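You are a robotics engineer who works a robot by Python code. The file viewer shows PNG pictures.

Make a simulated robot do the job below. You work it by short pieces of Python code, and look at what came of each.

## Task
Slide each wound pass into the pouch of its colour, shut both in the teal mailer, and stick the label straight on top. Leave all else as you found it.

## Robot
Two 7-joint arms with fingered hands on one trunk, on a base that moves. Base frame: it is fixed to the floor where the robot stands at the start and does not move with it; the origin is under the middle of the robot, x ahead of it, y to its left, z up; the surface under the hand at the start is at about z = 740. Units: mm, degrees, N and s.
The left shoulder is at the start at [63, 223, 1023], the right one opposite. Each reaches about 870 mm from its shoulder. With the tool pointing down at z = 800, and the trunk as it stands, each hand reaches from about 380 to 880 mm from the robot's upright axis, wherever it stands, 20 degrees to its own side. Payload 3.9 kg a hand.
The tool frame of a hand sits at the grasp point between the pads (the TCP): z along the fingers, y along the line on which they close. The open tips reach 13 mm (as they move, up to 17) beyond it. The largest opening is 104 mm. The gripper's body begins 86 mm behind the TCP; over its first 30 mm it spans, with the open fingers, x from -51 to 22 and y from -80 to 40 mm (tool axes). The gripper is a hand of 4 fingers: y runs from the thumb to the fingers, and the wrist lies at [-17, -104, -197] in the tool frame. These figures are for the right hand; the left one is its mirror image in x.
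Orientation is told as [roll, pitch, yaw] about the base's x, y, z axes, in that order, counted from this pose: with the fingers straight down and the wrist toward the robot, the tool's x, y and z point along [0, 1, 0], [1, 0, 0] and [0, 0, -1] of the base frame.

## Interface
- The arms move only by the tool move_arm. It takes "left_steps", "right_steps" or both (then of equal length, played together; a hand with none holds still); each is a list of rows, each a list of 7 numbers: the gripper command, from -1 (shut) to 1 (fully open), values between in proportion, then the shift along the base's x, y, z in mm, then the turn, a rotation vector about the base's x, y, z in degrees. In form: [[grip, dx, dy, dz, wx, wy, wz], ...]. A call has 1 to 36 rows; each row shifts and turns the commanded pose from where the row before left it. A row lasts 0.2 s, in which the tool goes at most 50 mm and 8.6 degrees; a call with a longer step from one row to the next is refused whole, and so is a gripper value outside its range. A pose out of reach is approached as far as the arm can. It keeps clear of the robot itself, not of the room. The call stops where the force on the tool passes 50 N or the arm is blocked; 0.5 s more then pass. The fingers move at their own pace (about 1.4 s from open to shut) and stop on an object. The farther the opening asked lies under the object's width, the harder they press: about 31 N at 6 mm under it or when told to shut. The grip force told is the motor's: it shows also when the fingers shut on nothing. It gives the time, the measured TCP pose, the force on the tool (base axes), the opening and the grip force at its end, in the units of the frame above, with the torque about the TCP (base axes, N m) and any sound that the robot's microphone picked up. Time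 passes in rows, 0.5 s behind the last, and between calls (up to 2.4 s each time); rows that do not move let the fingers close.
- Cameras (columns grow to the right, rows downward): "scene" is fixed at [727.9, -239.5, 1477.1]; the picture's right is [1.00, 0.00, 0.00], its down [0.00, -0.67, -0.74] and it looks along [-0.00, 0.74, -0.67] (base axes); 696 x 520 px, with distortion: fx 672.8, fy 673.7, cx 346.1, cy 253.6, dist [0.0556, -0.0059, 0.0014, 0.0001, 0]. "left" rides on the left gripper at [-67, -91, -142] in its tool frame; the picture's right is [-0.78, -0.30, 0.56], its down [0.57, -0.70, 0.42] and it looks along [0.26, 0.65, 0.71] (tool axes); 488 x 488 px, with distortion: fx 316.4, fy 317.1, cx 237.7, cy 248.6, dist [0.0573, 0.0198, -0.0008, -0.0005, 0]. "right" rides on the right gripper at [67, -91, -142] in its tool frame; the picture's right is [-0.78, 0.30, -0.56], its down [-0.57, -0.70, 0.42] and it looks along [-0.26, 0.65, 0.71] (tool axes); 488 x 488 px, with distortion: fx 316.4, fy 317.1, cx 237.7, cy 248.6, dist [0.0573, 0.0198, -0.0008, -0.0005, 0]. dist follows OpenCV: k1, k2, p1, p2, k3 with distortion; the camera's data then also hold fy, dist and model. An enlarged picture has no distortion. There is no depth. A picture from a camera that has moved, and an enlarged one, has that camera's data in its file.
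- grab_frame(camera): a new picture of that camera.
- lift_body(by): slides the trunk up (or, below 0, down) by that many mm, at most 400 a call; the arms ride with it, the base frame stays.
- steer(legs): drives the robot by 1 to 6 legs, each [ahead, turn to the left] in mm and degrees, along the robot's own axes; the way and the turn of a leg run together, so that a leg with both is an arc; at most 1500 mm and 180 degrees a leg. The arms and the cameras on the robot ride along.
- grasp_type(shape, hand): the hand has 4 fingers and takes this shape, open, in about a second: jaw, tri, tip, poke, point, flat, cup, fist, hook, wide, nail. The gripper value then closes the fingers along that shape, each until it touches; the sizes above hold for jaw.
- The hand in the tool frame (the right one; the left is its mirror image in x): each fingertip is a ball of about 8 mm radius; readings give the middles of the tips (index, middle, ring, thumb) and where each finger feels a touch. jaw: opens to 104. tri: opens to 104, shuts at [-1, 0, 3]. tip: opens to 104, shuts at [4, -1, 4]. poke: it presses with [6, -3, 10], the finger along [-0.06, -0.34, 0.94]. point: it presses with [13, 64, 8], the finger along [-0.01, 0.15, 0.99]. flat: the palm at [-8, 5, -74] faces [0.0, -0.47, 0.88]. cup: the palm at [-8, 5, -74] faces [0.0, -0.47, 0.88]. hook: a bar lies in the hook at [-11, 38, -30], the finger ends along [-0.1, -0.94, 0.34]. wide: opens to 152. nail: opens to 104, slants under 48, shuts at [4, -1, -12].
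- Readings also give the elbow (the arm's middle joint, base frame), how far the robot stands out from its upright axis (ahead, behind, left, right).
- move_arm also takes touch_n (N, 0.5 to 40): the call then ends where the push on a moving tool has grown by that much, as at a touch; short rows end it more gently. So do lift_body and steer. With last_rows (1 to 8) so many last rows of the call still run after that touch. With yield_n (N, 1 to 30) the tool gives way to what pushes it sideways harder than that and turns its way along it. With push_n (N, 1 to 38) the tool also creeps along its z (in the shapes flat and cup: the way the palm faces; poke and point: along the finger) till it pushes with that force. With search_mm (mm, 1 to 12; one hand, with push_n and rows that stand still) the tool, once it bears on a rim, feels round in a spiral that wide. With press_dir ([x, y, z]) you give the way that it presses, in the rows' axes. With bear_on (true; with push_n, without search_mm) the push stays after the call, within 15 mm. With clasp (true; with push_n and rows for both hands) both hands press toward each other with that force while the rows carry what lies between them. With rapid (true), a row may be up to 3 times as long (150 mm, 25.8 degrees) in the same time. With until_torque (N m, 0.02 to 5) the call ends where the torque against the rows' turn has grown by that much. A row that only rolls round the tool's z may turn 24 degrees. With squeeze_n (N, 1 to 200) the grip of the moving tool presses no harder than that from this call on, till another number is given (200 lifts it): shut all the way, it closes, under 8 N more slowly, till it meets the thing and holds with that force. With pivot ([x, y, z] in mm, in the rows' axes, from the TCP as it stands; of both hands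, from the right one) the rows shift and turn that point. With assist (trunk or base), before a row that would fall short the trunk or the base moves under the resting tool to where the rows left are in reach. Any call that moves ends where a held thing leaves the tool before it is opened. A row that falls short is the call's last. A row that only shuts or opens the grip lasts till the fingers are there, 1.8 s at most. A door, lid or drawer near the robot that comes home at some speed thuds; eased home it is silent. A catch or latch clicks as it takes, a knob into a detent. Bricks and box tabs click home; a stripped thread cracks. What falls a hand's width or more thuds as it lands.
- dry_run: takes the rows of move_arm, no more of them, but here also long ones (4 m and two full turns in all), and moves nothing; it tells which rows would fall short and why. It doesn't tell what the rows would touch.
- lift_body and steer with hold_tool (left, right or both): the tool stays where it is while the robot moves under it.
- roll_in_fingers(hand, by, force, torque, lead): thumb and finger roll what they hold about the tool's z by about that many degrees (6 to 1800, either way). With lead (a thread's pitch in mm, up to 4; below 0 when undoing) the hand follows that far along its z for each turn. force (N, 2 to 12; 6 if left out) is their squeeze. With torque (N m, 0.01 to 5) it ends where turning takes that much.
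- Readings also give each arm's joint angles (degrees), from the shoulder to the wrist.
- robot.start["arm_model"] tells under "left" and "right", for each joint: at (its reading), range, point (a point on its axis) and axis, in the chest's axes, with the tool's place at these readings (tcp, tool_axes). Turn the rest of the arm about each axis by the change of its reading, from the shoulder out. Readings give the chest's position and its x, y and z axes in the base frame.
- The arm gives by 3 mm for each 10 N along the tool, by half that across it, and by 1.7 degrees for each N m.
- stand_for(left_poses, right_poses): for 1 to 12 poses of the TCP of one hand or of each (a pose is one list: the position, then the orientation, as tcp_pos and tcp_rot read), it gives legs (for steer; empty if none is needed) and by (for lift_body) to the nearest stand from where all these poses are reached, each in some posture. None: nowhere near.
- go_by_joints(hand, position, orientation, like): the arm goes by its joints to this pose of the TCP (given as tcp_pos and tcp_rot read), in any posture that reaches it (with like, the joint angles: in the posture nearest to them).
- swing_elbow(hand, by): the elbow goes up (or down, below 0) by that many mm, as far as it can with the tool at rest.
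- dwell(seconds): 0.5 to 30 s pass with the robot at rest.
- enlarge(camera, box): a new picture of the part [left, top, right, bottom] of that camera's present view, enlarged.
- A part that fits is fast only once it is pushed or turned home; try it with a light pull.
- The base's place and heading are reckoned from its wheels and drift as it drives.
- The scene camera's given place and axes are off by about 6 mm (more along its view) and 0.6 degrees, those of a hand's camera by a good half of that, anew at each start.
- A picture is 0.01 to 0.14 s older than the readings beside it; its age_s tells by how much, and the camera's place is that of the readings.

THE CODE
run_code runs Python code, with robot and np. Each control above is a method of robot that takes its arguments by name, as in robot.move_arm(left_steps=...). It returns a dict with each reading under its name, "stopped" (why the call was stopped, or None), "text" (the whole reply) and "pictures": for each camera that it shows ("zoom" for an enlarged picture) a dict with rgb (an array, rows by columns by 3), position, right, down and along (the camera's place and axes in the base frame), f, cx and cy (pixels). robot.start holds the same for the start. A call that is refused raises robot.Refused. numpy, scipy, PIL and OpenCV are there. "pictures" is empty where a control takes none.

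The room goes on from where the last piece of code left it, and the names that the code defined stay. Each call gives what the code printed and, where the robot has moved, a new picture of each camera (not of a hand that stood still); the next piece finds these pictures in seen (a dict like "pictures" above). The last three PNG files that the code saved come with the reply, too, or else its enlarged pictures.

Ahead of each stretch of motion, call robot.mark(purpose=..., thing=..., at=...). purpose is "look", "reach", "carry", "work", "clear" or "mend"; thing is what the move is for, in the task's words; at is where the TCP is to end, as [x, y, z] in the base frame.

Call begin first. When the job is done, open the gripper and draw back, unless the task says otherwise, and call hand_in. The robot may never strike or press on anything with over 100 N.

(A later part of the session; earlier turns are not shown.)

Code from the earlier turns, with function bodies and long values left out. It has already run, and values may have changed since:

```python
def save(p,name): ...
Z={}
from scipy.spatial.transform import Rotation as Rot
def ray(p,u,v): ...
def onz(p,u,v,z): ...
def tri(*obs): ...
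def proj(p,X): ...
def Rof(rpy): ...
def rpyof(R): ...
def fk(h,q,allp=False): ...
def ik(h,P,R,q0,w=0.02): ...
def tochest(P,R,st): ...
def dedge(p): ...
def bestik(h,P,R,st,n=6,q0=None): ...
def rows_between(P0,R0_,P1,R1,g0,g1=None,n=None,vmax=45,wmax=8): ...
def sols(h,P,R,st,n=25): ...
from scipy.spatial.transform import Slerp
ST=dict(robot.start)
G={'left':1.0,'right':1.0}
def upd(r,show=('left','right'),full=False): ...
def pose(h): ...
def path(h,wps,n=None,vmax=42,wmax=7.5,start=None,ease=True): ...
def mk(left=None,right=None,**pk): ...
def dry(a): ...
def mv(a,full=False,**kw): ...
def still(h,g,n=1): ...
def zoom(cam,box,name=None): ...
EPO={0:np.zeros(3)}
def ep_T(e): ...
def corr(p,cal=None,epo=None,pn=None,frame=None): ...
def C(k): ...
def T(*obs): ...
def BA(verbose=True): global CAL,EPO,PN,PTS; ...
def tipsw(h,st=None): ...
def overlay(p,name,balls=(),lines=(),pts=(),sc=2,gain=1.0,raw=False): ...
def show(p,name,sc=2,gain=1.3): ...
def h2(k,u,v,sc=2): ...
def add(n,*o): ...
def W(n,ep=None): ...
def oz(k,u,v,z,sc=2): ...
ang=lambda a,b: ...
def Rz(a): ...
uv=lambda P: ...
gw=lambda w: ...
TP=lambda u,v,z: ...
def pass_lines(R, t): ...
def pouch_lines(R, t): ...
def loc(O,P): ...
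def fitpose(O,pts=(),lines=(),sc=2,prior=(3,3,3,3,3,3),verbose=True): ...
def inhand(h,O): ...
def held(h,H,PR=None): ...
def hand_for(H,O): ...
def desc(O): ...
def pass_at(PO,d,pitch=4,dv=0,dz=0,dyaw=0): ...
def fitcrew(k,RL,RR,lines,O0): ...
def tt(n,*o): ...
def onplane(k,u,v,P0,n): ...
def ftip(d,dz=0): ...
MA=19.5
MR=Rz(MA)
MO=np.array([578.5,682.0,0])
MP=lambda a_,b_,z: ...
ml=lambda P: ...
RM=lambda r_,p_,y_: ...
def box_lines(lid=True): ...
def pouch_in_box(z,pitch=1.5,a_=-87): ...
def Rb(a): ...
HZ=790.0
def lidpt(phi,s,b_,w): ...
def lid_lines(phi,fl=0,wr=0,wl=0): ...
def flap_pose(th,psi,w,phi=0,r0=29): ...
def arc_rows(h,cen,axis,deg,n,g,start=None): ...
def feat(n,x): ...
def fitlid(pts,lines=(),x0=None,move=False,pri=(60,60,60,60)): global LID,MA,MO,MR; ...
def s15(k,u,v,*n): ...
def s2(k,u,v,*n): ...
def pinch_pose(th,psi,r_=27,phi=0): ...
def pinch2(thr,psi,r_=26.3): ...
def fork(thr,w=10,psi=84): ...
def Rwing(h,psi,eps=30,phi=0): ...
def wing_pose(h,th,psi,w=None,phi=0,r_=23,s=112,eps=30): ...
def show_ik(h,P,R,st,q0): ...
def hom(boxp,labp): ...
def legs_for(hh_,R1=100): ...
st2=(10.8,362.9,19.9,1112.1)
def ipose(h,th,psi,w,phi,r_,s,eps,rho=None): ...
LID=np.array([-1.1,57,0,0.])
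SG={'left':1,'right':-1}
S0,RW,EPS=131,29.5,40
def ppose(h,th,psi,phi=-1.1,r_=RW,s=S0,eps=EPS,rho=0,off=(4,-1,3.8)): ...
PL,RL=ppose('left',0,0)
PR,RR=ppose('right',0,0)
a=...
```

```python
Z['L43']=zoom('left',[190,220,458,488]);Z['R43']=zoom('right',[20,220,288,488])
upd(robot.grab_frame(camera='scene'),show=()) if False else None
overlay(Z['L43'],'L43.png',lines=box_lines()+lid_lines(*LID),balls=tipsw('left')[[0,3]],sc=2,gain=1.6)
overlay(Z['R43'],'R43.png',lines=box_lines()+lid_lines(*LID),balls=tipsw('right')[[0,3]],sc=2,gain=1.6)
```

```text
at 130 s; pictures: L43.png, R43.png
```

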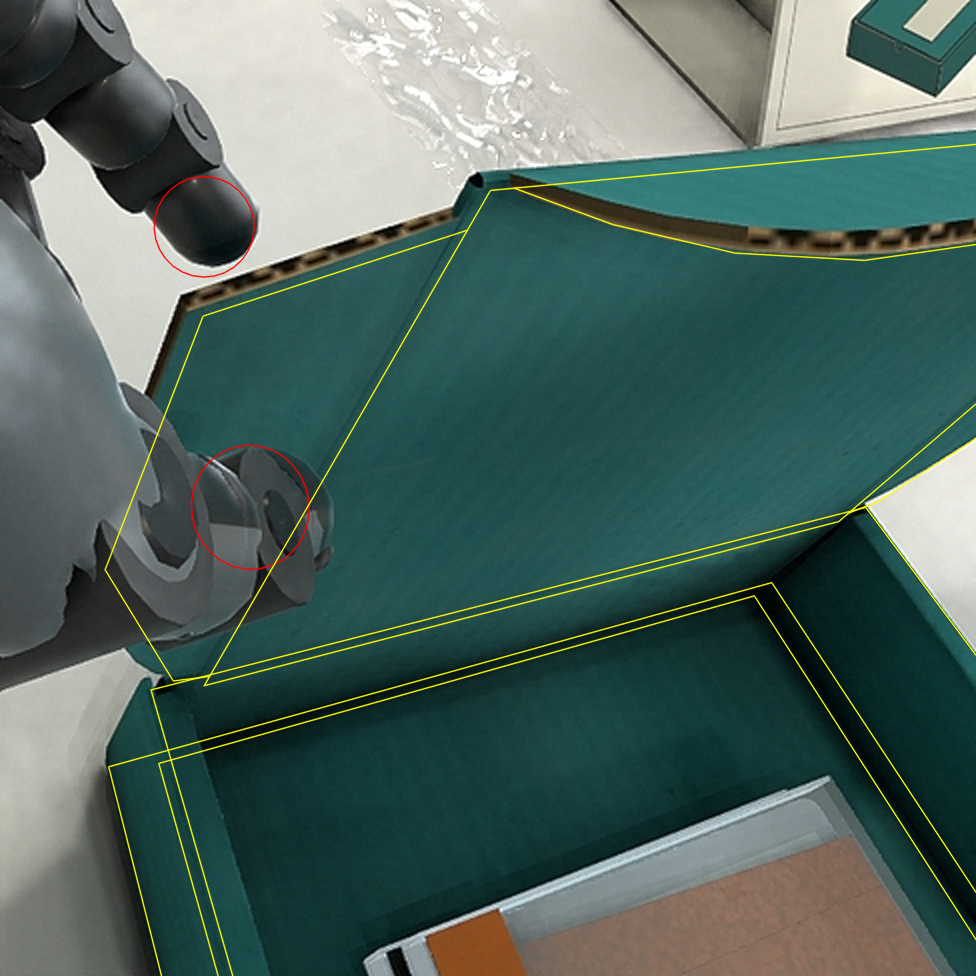

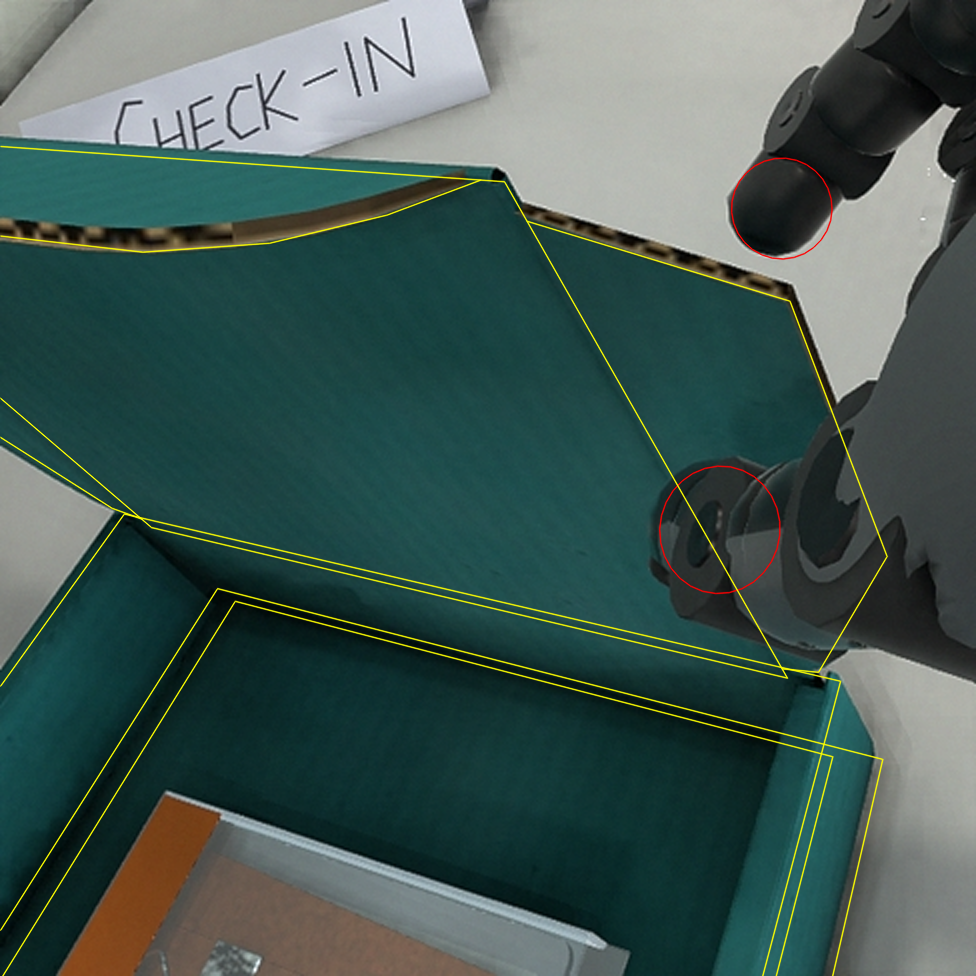

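```python
pL=[s2('L43',476,181,'cornL'),s2('L43',184,302,'wtipL'),s2('L43',455,216,'wrootL'),s2('L43',149,679,'BtL'),s2('L43',865,503,'BtR'),s2('L43',106,755,'BbL')]
lL=[s2('L43',850,240,'ftopL','ftopR'),s2('L43',960,236,'ftopL','ftopR'),s2('L43',960,135,'cornL','cornR'),s2('L43',975,652,'BtR','FtR')]
pR=[s2('R43',500,175,'cornR'),s2('R43',793,290,'wtipR'),s2('R43',524,208,'wrootR'),s2('R43',836,675,'BtR'),s2('R43',116,510,'BtL'),s2('R43',875,750,'BbR')]
lR=[s2('R43',50,227,'ftopL','ftopR'),s2('R43',180,237,'ftopL','ftopR'),s2('R43',10,141,'cornL','cornR'),s2('R43',0,672,'BtL','FtL')]
MOs,MAs,LIDs=MO.copy(),MA,LID.copy()
def reset_m(mo,ma,lid):
    global MO,MA,MR,LID
    MO=np.array(mo,float).copy();MA=ma;MR=Rz(MA);LID=np.array(lid,float).copy()
for p_,l_ in((pL,lL),(pR,lR),(pL+pR,lL+lR)):
    reset_m(MOs,MAs,LIDs);fitlid(p_,l_,move=True,pri=(3,5,2,2));print(Rz(MAs).T@(MO-MOs),MA)
print('corn L',ml(feat('cornL',LID)),'corn R',ml(feat('cornR',LID)))
```

```text
lid,flap,wingR,wingL [-1.2 57.2 -0.  -0.1] box moved [ 1.2  1.3 -0.3] res [ 0.4 -1.8  3.5 -0.7 -0.3  0.6 -0.2 -0.2 -2.9  0.8 -1.   0.9 -2.3  2.7 -0.9 -2.7]
[1.6 0.8 0. ] 19.53506577868822
lid,flap,wingR,wingL [-1.3 56.1 -0.4  0. ] box moved [0.2 1.4 0.2] res [ 0.9 -1.3 -3.9 -0.6  0.   2.  -2.1 -1.   3.6  1.1  1.3  1.   0.8 -0.8 -0.2  3.5]
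[0.7 1.3 0. ] 20.089554404050553
lid,flap,wingR,wingL [-1.2 56.4 -0.9 -0.8] box moved [ 1.   1.5 -0.2] res [ 0.2 -0.8  2.7 -0.5 -0.4  1.6 -0.3  1.  -3.3  0.6 -1.2  2.   1.4 -1.  -3.2 -0.5  0.5  2.2 -1.7 -0.9  5.6 -1.2  1.7  1.1 -1.1  4.1 -1.  -2.8  0.5
 -1.6  1.2  3.3]
[1.5 1.1 0. ] 19.698646095605323
corn L [  3.2 101.  954.2] corn R [   3.2 -101.   954.2]
at 130 s; pictures: none, as the robot has not moved
```

```python
def rows_from(h,poses,start=None):
    P,R=CMD[h] if start is None else start;rows=[]
    for P2,R2,g in poses:
        rows.append([float(g),*(P2-P).tolist(),*Rot.from_matrix(R2@R.T).as_rotvec(degrees=True).tolist()]);P,R=P2,R2
    return rows
CMD={'left':(PL,RL),'right':(PR,RR)}
def go2(poses,check=True,**kw):
    a={h+'_steps':rows_from(h,p) for h,p in poses.items()}
    if check and not dry(a): return None
    r=mv(a,**kw)
    for h,p in poses.items(): CMD[h]=(p[-1][0],p[-1][1])
    for h in poses: print(h,'err',(MR.T@(pose(h)[0]-CMD[h][0])).round(1),'F',(MR.T@np.array(ST[h+'_force'])).round(1),'tips',[ml(x).round(1) for x in tipsw(h)[[0,3]]],'elbow',ml(ST[h+'_elbow']).round())
    return r
robot.mark(purpose='work',thing='side wings of the teal mailer',at=ppose('right',45,52)[0].round().tolist())
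ps={h:[(*ppose(h,0,0,phi=-1.2),gw(18)),(*ppose(h,0,0,phi=-1.2),-1)] for h in SG}
r=go2(ps,check=False,squeeze_n=25)
```

```text
t 131.9 stopped: None
   left_tcp_pos: [551.7, 825.6, 920.1]
   left_tcp_rot: [-49.8, 0.0, 19.8]
   left_force: [1.2, -3.2, 0.4]
   left_wrist_torque: [0.0, 0.06, 0.16]
   left_width: 0.0
   left_grip_force: 24.8
   left_fingertips: [[-7.8, 2.8, 4.6], [10.9, -3.3, -53.2], [29.7, -6.8, -62.0], [1.4, -7.9, 2.5]]
   left_touch: [[-6.3, -1.4, 4.1], -, -, [0.8, -3.2, 3.0]]
   left_joint angles: [26.7, 51.4, -9.7, 92.3, 85.6, -57.0, 30.2]
   left_elbow: [65.8, 845.5, 969.4]
   right_tcp_pos: [639.7, 570.6, 918.4]
   right_tcp_rot: [50.3, 0.1, 19.6]
   right_force: [-0.8, 2.5, 0.4]
   right_wrist_torque: [-0.05, 0.08, -0.05]
   right_width: 0.9
   right_grip_force: 24.8
   right_fingertips: [[6.9, 5.4, 2.8], [-11.4, -2.8, -50.5], [-29.6, -6.9, -58.2], [-0.3, -6.9, 1.7]]
   right_touch: [[5.7, 0.5, 2.8], -, -, [-0.1, -1.5, 2.1]]
   right_joint angles: [44.1, 47.4, -45.6, 102.2, 55.4, -38.7, 74.1]
   right_elbow: [407.1, 86.4, 991.7]
   left joints allow a turn about the tool's z of: [70.0, -130.0]
   right joints allow a turn about the tool's z of: [130.0, -20.0]
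   robot x, y, heading: [12.6, 364.1, 19.9]
   chest position: [10.0, 363.3, 1113.0]
left err [ 2.8  0.2 -0.2] F [ 0.1 -3.4  0.4] tips [array([  9.1, 127.6, 923.1]), array([ -1.6, 135.2, 917.4])] elbow [-444.  319.  969.]
right err [-0.3  2.4 -1.9] F [0.1 2.6 0.4] tips [array([   8.6, -127. ,  921.9]), array([  -3.7, -132.4,  917.1])] elbow [-379. -511.  992.]
at 132 s; pictures: scene, right, left
```

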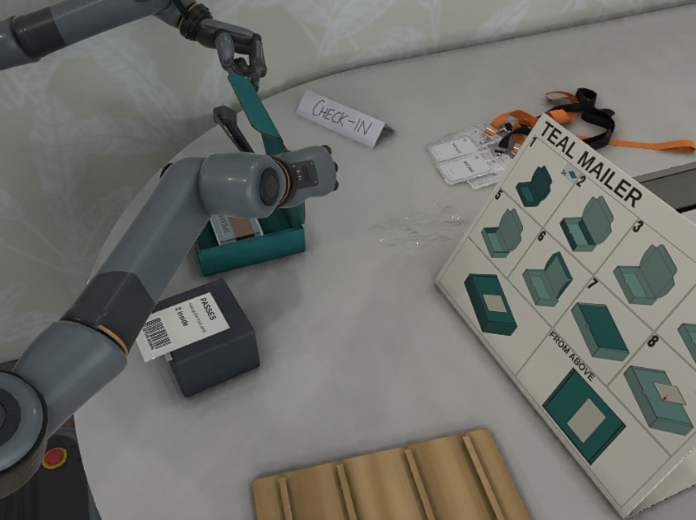

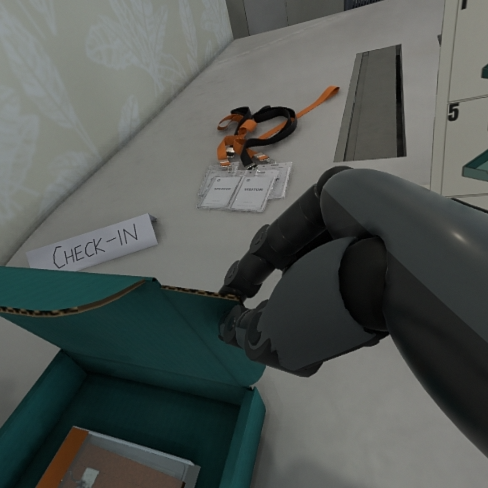

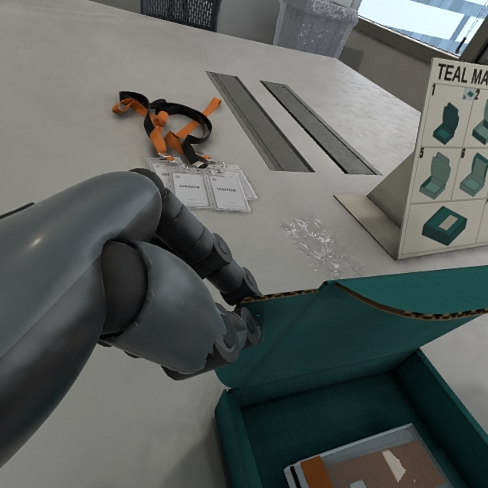

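```python
Z['L44']=zoom('left',[190,220,458,488]);Z['R44']=zoom('right',[20,220,288,488]);Z['S44']=zoom('scene',[140,40,400,300])
overlay(Z['L44'],'L44.png',lines=box_lines()+lid_lines(*LID),balls=tipsw('left')[[0,3]],sc=2,gain=1.6)
overlay(Z['R44'],'R44.png',lines=box_lines()+lid_lines(*LID),balls=tipsw('right')[[0,3]],sc=2,gain=1.6)
overlay(Z['S44'],'S44.png',lines=box_lines()+lid_lines(*LID),sc=2,gain=1.4);print(np.array(Z['S44']['rgb']).shape)
```

```text
(517, 696, 3)
at 132 s; pictures: L44.png, R44.png, S44.png
```

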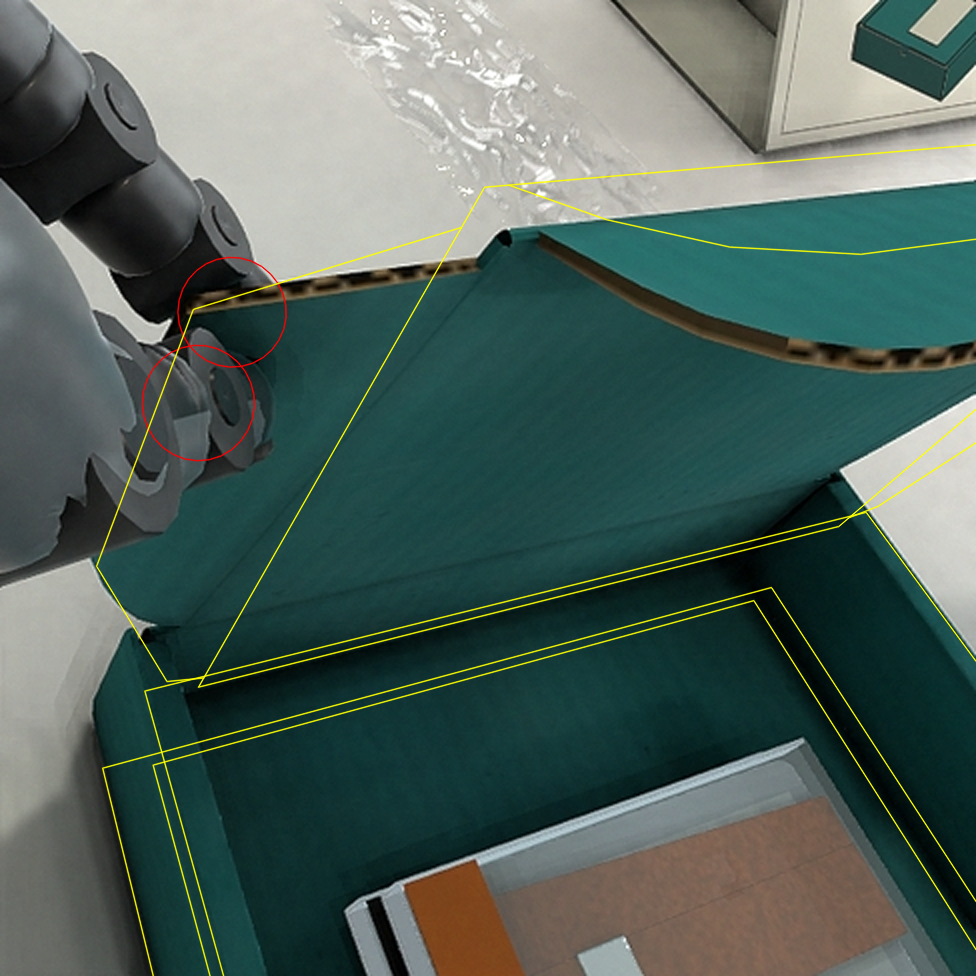

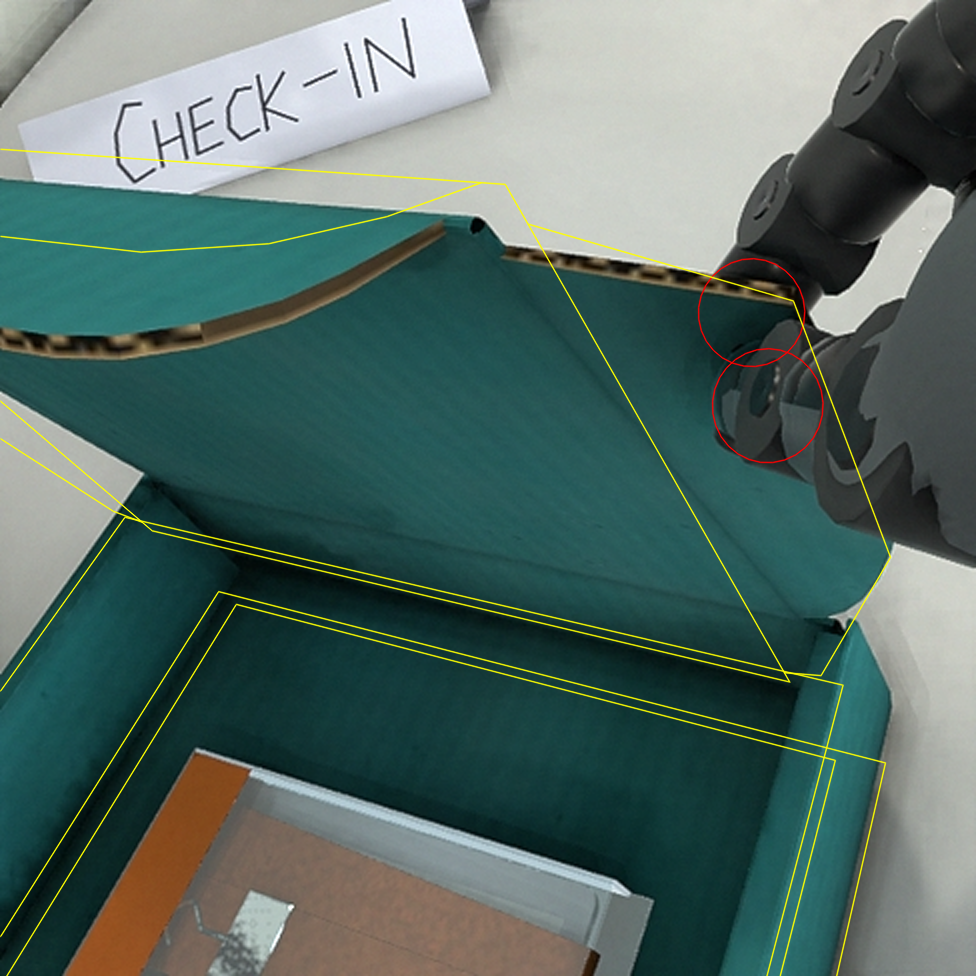

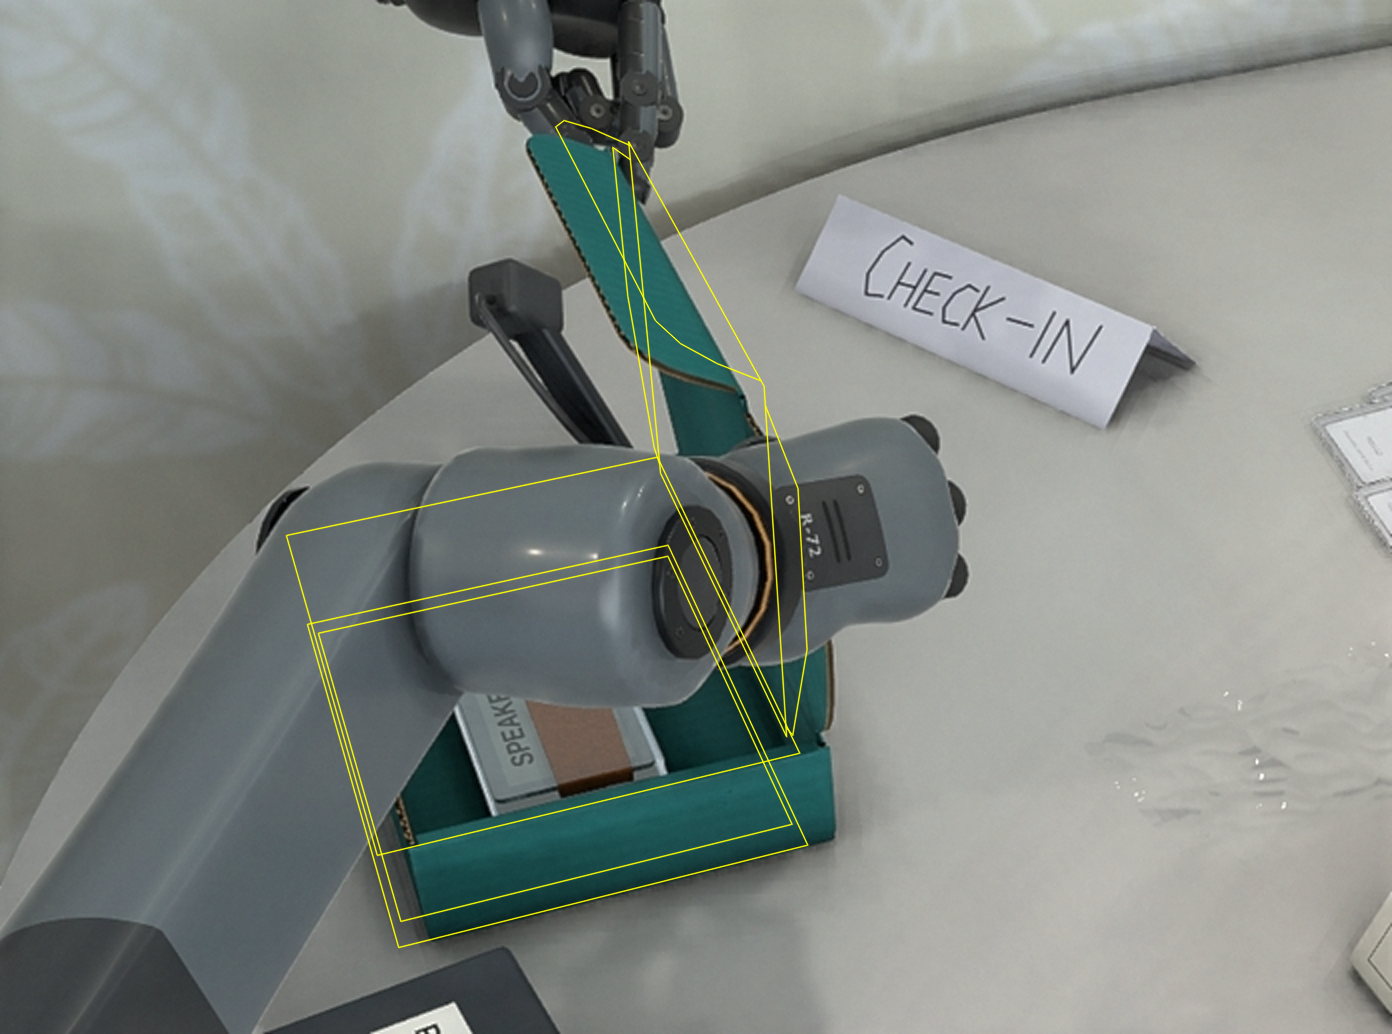

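```python
pL=[s2('L44',504,238,'cornL'),s2('L44',190,301,'wtipL'),s2('L44',478,264,'wrootL'),s2('L44',133,630,'BtL'),s2('L44',838,474,'BtR'),s2('L44',94,705,'BbL')]
lL=[s2('L44',870,357,'ftopL','ftopR'),s2('L44',960,353,'ftopL','ftopR'),s2('L44',960,188,'cornL','cornR'),s2('L44',975,650,'BtR','FtR')]
pR=[s2('R44',478,225,'cornR'),s2('R44',793,292,'wtipR'),s2('R44',505,253,'wrootR'),s2('R44',850,621,'BtR'),s2('R44',143,477,'BtL'),s2('R44',891,695,'BbR')]
lR=[s2('R44',50,342,'ftopL','ftopR'),s2('R44',150,340,'ftopL','ftopR'),s2('R44',10,186,'cornL','cornR'),s2('R44',0,672,'BtL','FtL')]
pS=[s2('S44',409,849,'FtR'),s2('S44',830,746,'BtR'),s2('S44',835,838,'BbR'),s2('S44',432,939,'FbR')]
MOs,MAs,LIDs=MO.copy(),MA,LID.copy()
fitlid(pL+pR+pS,lL+lR,move=True,pri=(20,5,20,20));print(Rz(MAs).T@(MO-MOs),MA)
def lidc(P,phi):
    a_,b_,z_=ml(P);p=np.radians(phi);x=-(a_+0.3);z_=z_-HZ
    return np.array([x*np.sin(p)+z_*np.cos(p),b_,x*np.cos(p)-z_*np.sin(p)])
def wingc(h,P,phi,th):
    s_,b_,w_=lidc(P,phi);u=SG[h]*b_-101;t_=np.radians(th)
    return np.array([s_,u*np.cos(t_)+w_*np.sin(t_),u*np.sin(t_)-w_*np.cos(t_)])  # s, r, n (outer +)
for h,th in(('left',LID[3]),('right',LID[2])):
    print(h,[wingc(h,x,LID[0],th).round(1) for x in tipsw(h)[[0,3]]])
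```

```text
lid,flap,wingR,wingL [  5.9  56.4  -9.6 -10.8] box moved [12.2  5.   0.2] res [ 0.5 -2.   0.2 -0.  -0.3  1.8 -1.2  1.5 -2.9 -1.5 -2.9  4.9  1.4  0.4 -2.1 -0.2  1.5  3.   0.6  1.2  4.8  0.4  1.7  5.3  1.3 -1.3  0.1 -2.   1.5
 -1.7  0.4 -1.  -1.6  4.6  1.8 -4.2  2.1 -6.4 -0.2  5.6]
[13.1  0.6  0. ] 19.89325326454125
left [array([132.7,  27.5,   5.3]), array([128.2,  32.9,  -7.1])]
right [array([131.7,  27.7,   4.3]), array([128.2,  30.9,  -9.1])]
at 132 s; pictures: none, as the robot has not moved
```

```python
MOslid,MAslid=MO.copy(),MA
def Rline(h,psi,eps,rho,gam):
    return Rwing(h,psi,eps,rho)@Rz(-SG[h]*gam)
mid={h:np.array(ST[h+'_fingertips'])[[0,3]].mean(0) for h in SG}
now={h:tipsw(h)[[0,3]].mean(0) for h in SG}
reset_m(MOs+(MOslid-MOs)*0,MAslid,LID)
MO=MO+MR@np.array([0,0.6,0])
ths=[-7,-3,0,4,9,15,22,30,39,49,59,68]
fr=np.array([.06,.16,.27,.38,.49,.60,.71,.81,.90,.96,1,1])
ps={}
for h in SG:
    CMD[h]=pose(h);R1=Rline(h,55,40,0,32);sl=Slerp([0,1],Rot.from_matrix([CMD[h][1],R1]))
    print(h,'turn',np.degrees(Rot.from_matrix(R1@CMD[h][1].T).magnitude()))
    r_={'left':29.5,'right':28.6}[h]
    pt=lambda th:lidpt(-1,129.8,SG[h]*(101+r_*np.cos(np.radians(th))),r_*np.sin(np.radians(th)))
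    d0=now[h]-pt(-10);print('offset to the arc',MR.T@d0)
    ps[h]=[]
    for i,(th,f_) in enumerate(zip(ths,fr)):
        R=sl(f_).as_matrix();ps[h].append((pt(th)+d0*max(0,1-(i+1)/5)-R@mid[h],R,-1))
    print(np.round(rows_from(h,ps[h]),1))
a={h+'_steps':rows_from(h,p) for h,p in ps.items()};dry(a)
```

```text
left turn 79.26030690055595
offset to the arc [-2.9  0.7  0.6]
[[-1.  -1.3 -0.2 -0.2 -1.2  1.1  4.5]
 [-1.  -2.1 -0.5 -0.3 -1.9  1.8  7.5]
 [-1.  -1.6 -0.6 -0.3 -2.1  1.9  8.2]
 [-1.  -2.1 -1.  -0.2 -2.1  1.9  8.2]
 [-1.  -2.4 -1.4 -0.2 -2.1  1.9  8.2]
 [-1.  -3.3 -2.1 -0.  -2.1  1.9  8.2]
 [-1.  -3.4 -2.8  0.  -2.1  1.9  8.2]
 [-1.  -3.3 -3.5  0.1 -1.9  1.8  7.5]
 [-1.  -3.  -4.3  0.1 -1.7  1.6  6.7]
 [-1.  -2.5 -5.   0.1 -1.2  1.1  4.5]
 [-1.  -1.5 -5.2  0.1 -0.8  0.7  3. ]
 [-1.  -0.5 -4.6  0.   0.   0.   0. ]]
right turn 78.78976350587052
offset to the arc [-5.  -1.2 -0.2]
[[-1.  -0.8 -0.3  0.   0.2  1.6 -4.5]
 [-1.  -1.5 -0.5 -0.   0.3  2.6 -7.4]
 [-1.  -1.1 -0.1 -0.   0.4  2.9 -8.2]
 [-1.  -1.7 -0.1  0.   0.4  2.9 -8.2]
 [-1.  -2.2  0.   0.1  0.4  2.9 -8.2]
 [-1.  -3.6 -0.3  0.1  0.4  2.9 -8.2]
 [-1.  -4.1  0.1  0.1  0.4  2.9 -8.2]
 [-1.  -4.4  0.7  0.1  0.3  2.6 -7.4]
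 [-1.  -4.7  1.4  0.2  0.3  2.3 -6.7]
 [-1.  -4.8  2.3  0.1  0.2  1.6 -4.5]
 [-1.  -4.3  3.   0.1  0.1  1.  -3. ]
 [-1.  -3.2  3.1  0.   0.   0.   0. ]]
DRY [12, 12] every row is in reach
left fingertips at the last pose, as now bent (base frame): [[529.0, 799.0, 920.0], [475.0, 798.0, 947.0], [457.0, 789.0, 941.0], [523.0, 786.0, 920.0]]
right fingertips at the last pose, as now bent (base frame): [[614.0, 577.0, 922.0], [573.0, 546.0, 948.0], [554.0, 542.0, 942.0], [602.0, 584.0, 922.0]]
at 132 s; pictures: scene
```

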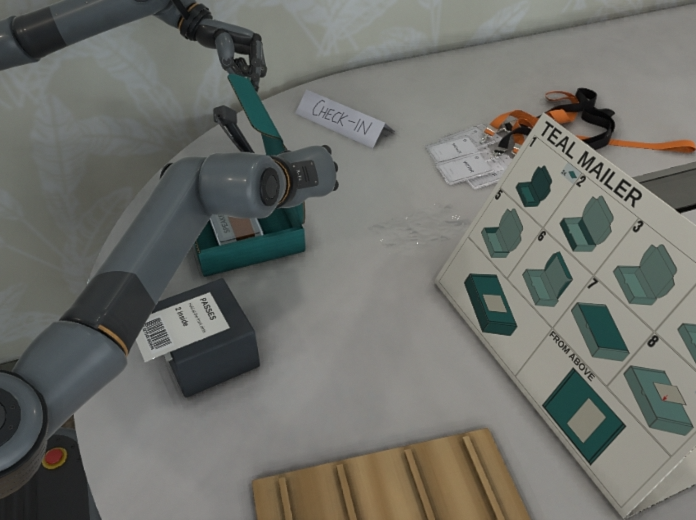

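```python
fr=np.array([.06,.16,.265,.37,.475,.58,.685,.79,.885,.96,1,1])
for h in SG:
    CMD[h]=pose(h);R1=Rline(h,55,40,0,32);sl=Slerp([0,1],Rot.from_matrix([CMD[h][1],R1]))
    r_={'left':29.5,'right':28.6}[h]
    pt=lambda th:lidpt(0,129.8,SG[h]*(101+r_*np.cos(np.radians(th))),r_*np.sin(np.radians(th)))
    d0=now[h]-pt(-10);ps[h]=[]
    for i,(th,f_) in enumerate(zip(ths,fr)):
        R=sl(f_).as_matrix();ps[h].append((pt(th)+d0*max(0,1-(i+1)/6)-R@mid[h],R,-1))
robot.mark(purpose='work',thing='side wings of the teal mailer',at=ps['right'][-1][0].round().tolist())
r=go2(ps,check=False)
```

```text
t 134.8 stopped: None
   left_tcp_pos: [517.0, 802.0, 917.3]
   left_tcp_rot: [-45.4, 24.0, 97.7]
   left_force: [-5.2, 15.4, 0.5]
   left_wrist_torque: [-0.19, -0.02, 0.0]
   left_width: 0.0
   left_grip_force: 25.3
   left_fingertips: [[-6.7, 0.7, 4.3], [10.3, -1.9, -57.8], [31.1, -3.9, -65.2], [7.2, 0.0, -0.7]]
   left_touch: [[-2.7, -0.6, 3.6], -, -, [2.3, 3.3, 0.1]]
   left_joint angles: [21.6, 38.4, -20.9, 118.8, 14.5, -93.8, 136.8]
   left_elbow: [71.9, 795.3, 909.1]
   right_tcp_pos: [606.1, 570.4, 919.6]
   right_tcp_rot: [44.9, 23.5, -58.0]
   right_force: [4.2, -13.4, 1.5]
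   right_wrist_torque: [0.12, 0.15, 0.02]
   right_width: 1.6
   right_grip_force: 24.7
   right_fingertips: [[7.1, 3.8, 2.0], [-11.2, -0.5, -57.7], [-30.4, -4.2, -64.1], [-6.2, 3.6, -2.3]]
   right_touch: [[3.0, 1.6, 0.1], -, -, [-1.2, 5.8, -0.5]]
   right_joint angles: [42.8, 14.8, -44.8, 101.7, 3.0, -105.1, 153.8]
   right_elbow: [368.5, 228.5, 918.2]
   left joints allow a turn about the tool's z of: [360.0, -50.0]
   right joints allow a turn about the tool's z of: [40.0, -130.0]
   robot x, y, heading: [12.6, 364.1, 19.9]
   chest position: [9.8, 363.5, 1112.7]
left err [-2.2  9.7 -1.7] F [ 0.4 16.3  0.5] tips [array([-26.1, 124.9, 918.6]), array([-39.8, 124.5, 913.1])] elbow [-455.  270.  909.]
right err [  1.6 -10.    0.8] F [ -0.6 -14.    1.5] tips [array([ -21.6, -126.4,  921.4]), array([ -34.4, -126.3,  915.6])] elbow [-369. -364.  918.]
at 135 s; pictures: scene, right, left
```

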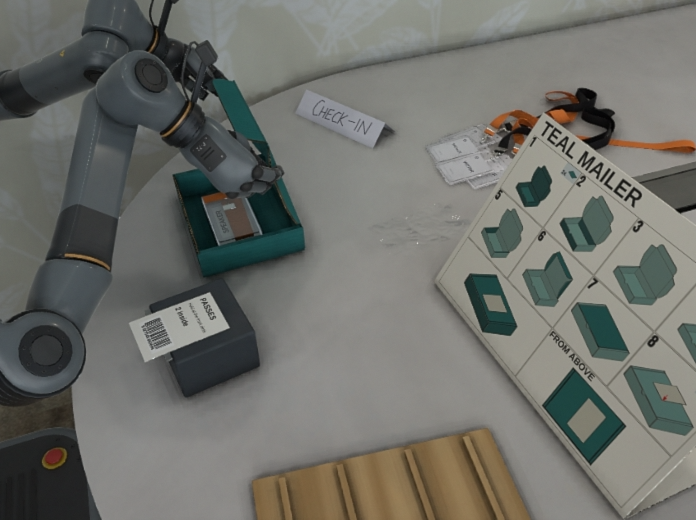

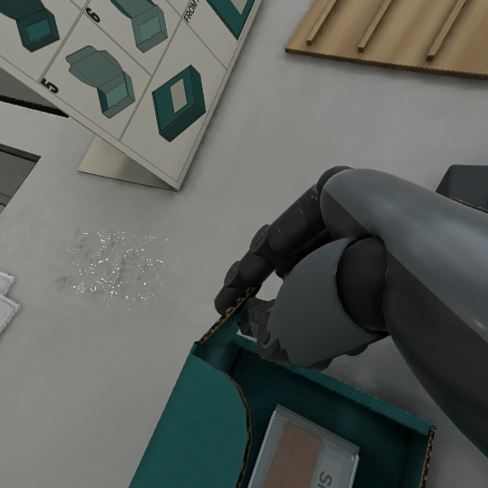

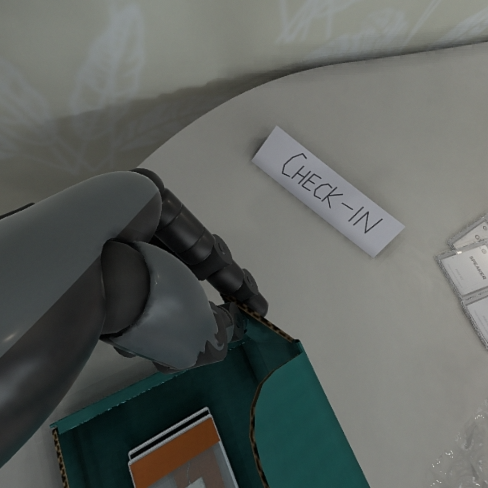

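```python
Z['L45']=zoom('left',[160,220,428,488]);Z['R45']=zoom('right',[100,220,368,488]);Z['S45']=zoom('scene',[140,40,400,300])
Z['L45f']=zoom('left',[0,0,488,488]);Z['R45f']=zoom('right',[0,0,488,488])
show(Z['L45'],'L45.png',2,1.7);show(Z['R45'],'R45.png',2,1.7);show(Z['S45'],'S45.png',2,1.4)
```

```text
at 135 s; pictures: L45.png, R45.png, S45.png
```

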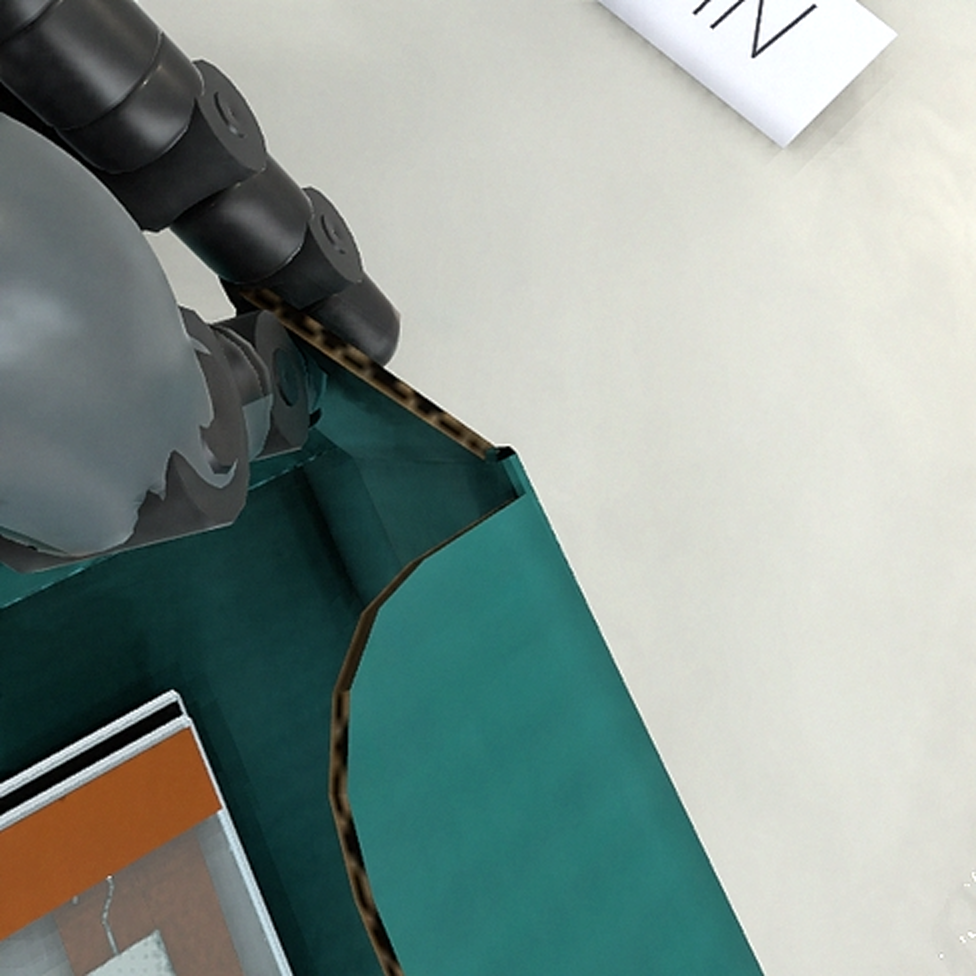

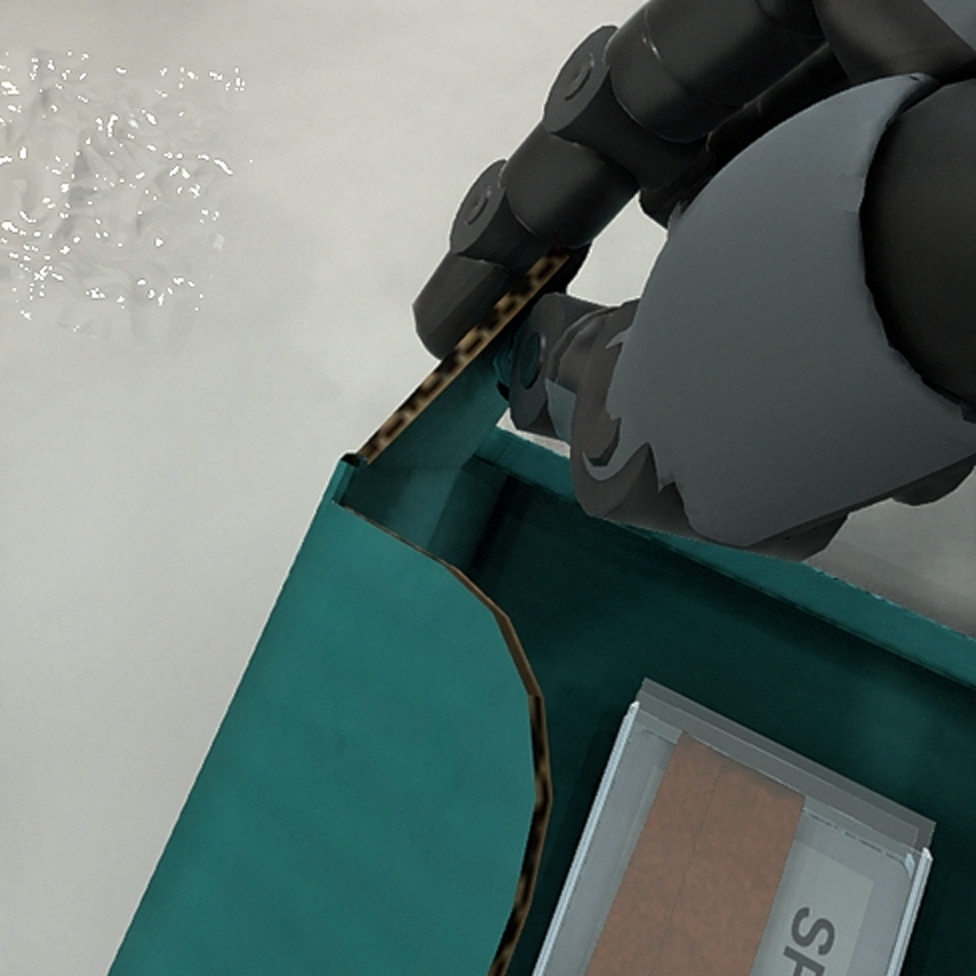

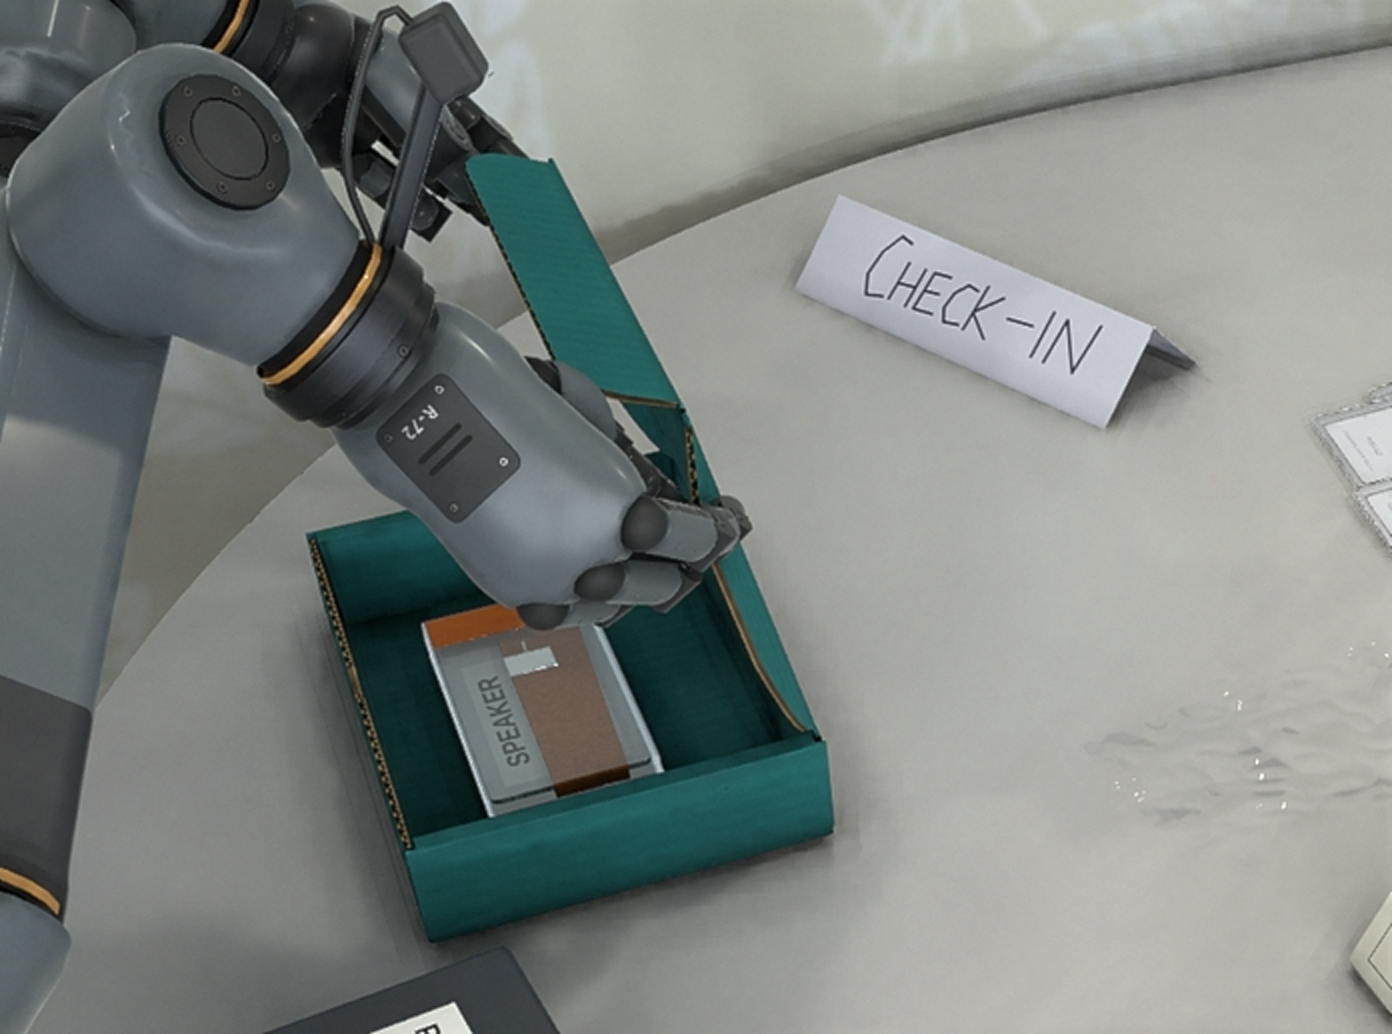

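```python
reset_m(MOslid,MAslid,[12,56.4,30,30])
pL=[s2('L45',507,452,'cornL'),s2('L45',492,452,'wrootL'),s2('L45',247,289,'wtipL')]
lL=[s2('L45',756,975,'cornL','cornR'),s2('L45',341,750,'ftopL','ftopR'),s2('L45',360,890,'ftopL','ftopR')]
pR=[s2('R45',350,458,'cornR'),s2('R45',368,455,'wrootR'),s2('R45',568,250,'wtipR')]
lR=[s2('R45',114,975,'cornL','cornR'),s2('R45',542,800,'ftopL','ftopR'),s2('R45',520,900,'ftopL','ftopR')]
pS=[s2('S45',409,850,'FtR'),s2('S45',306,535,'FtL'),s2('S45',431,941,'FbR'),s2('S45',552,160,'cornL'),s2('S45',684,410,'cornR'),s2('S45',826,741,'BtR')]
fitlid(pL+pR+pS,lL+lR,move=True,pri=(20,5,40,40));print(MO,MA)
for h,th in(('left',LID[3]),('right',LID[2])):
    print(h,[wingc(h,x,LID[0],th).round(1) for x in tipsw(h)[[0,3]]])
overlay(Z['L45'],'L45.png',lines=box_lines()+lid_lines(*LID),balls=tipsw('left')[[0,3]],sc=2,gain=1.6)
overlay(Z['R45'],'R45.png',lines=box_lines()+lid_lines(*LID),balls=tipsw('right')[[0,3]],sc=2,gain=1.6)
overlay(Z['S45'],'S45.png',lines=box_lines()+lid_lines(*LID),sc=2,gain=1.4)
```

```text
lid,flap,wingR,wingL [13.  59.2 20.1 26.1] box moved [-2.3 -1.2  0.1] res [  1.6  10.7   1.2  10.4   9.1   2.9  -1.4   5.2  -4.5   6.8  -4.4  11.1  -1.4  -0.4   1.4  -1.6  -1.7  -0.6   2.8   1.7   1.3   0.9  -0.4   1.4
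  -4.  -15.8   1.7  -2.1  -1.4   6. ]
[601.6 699.1   0. ] 20.034047033703075
left [array([133.4,  24.6,   5.2]), array([131.1,  30.7,  -8.1])]
right [array([135.3,  24. ,   6.9]), array([132.6,  28.7,  -6. ])]
at 135 s; pictures: L45.png, R45.png, S45.png
```

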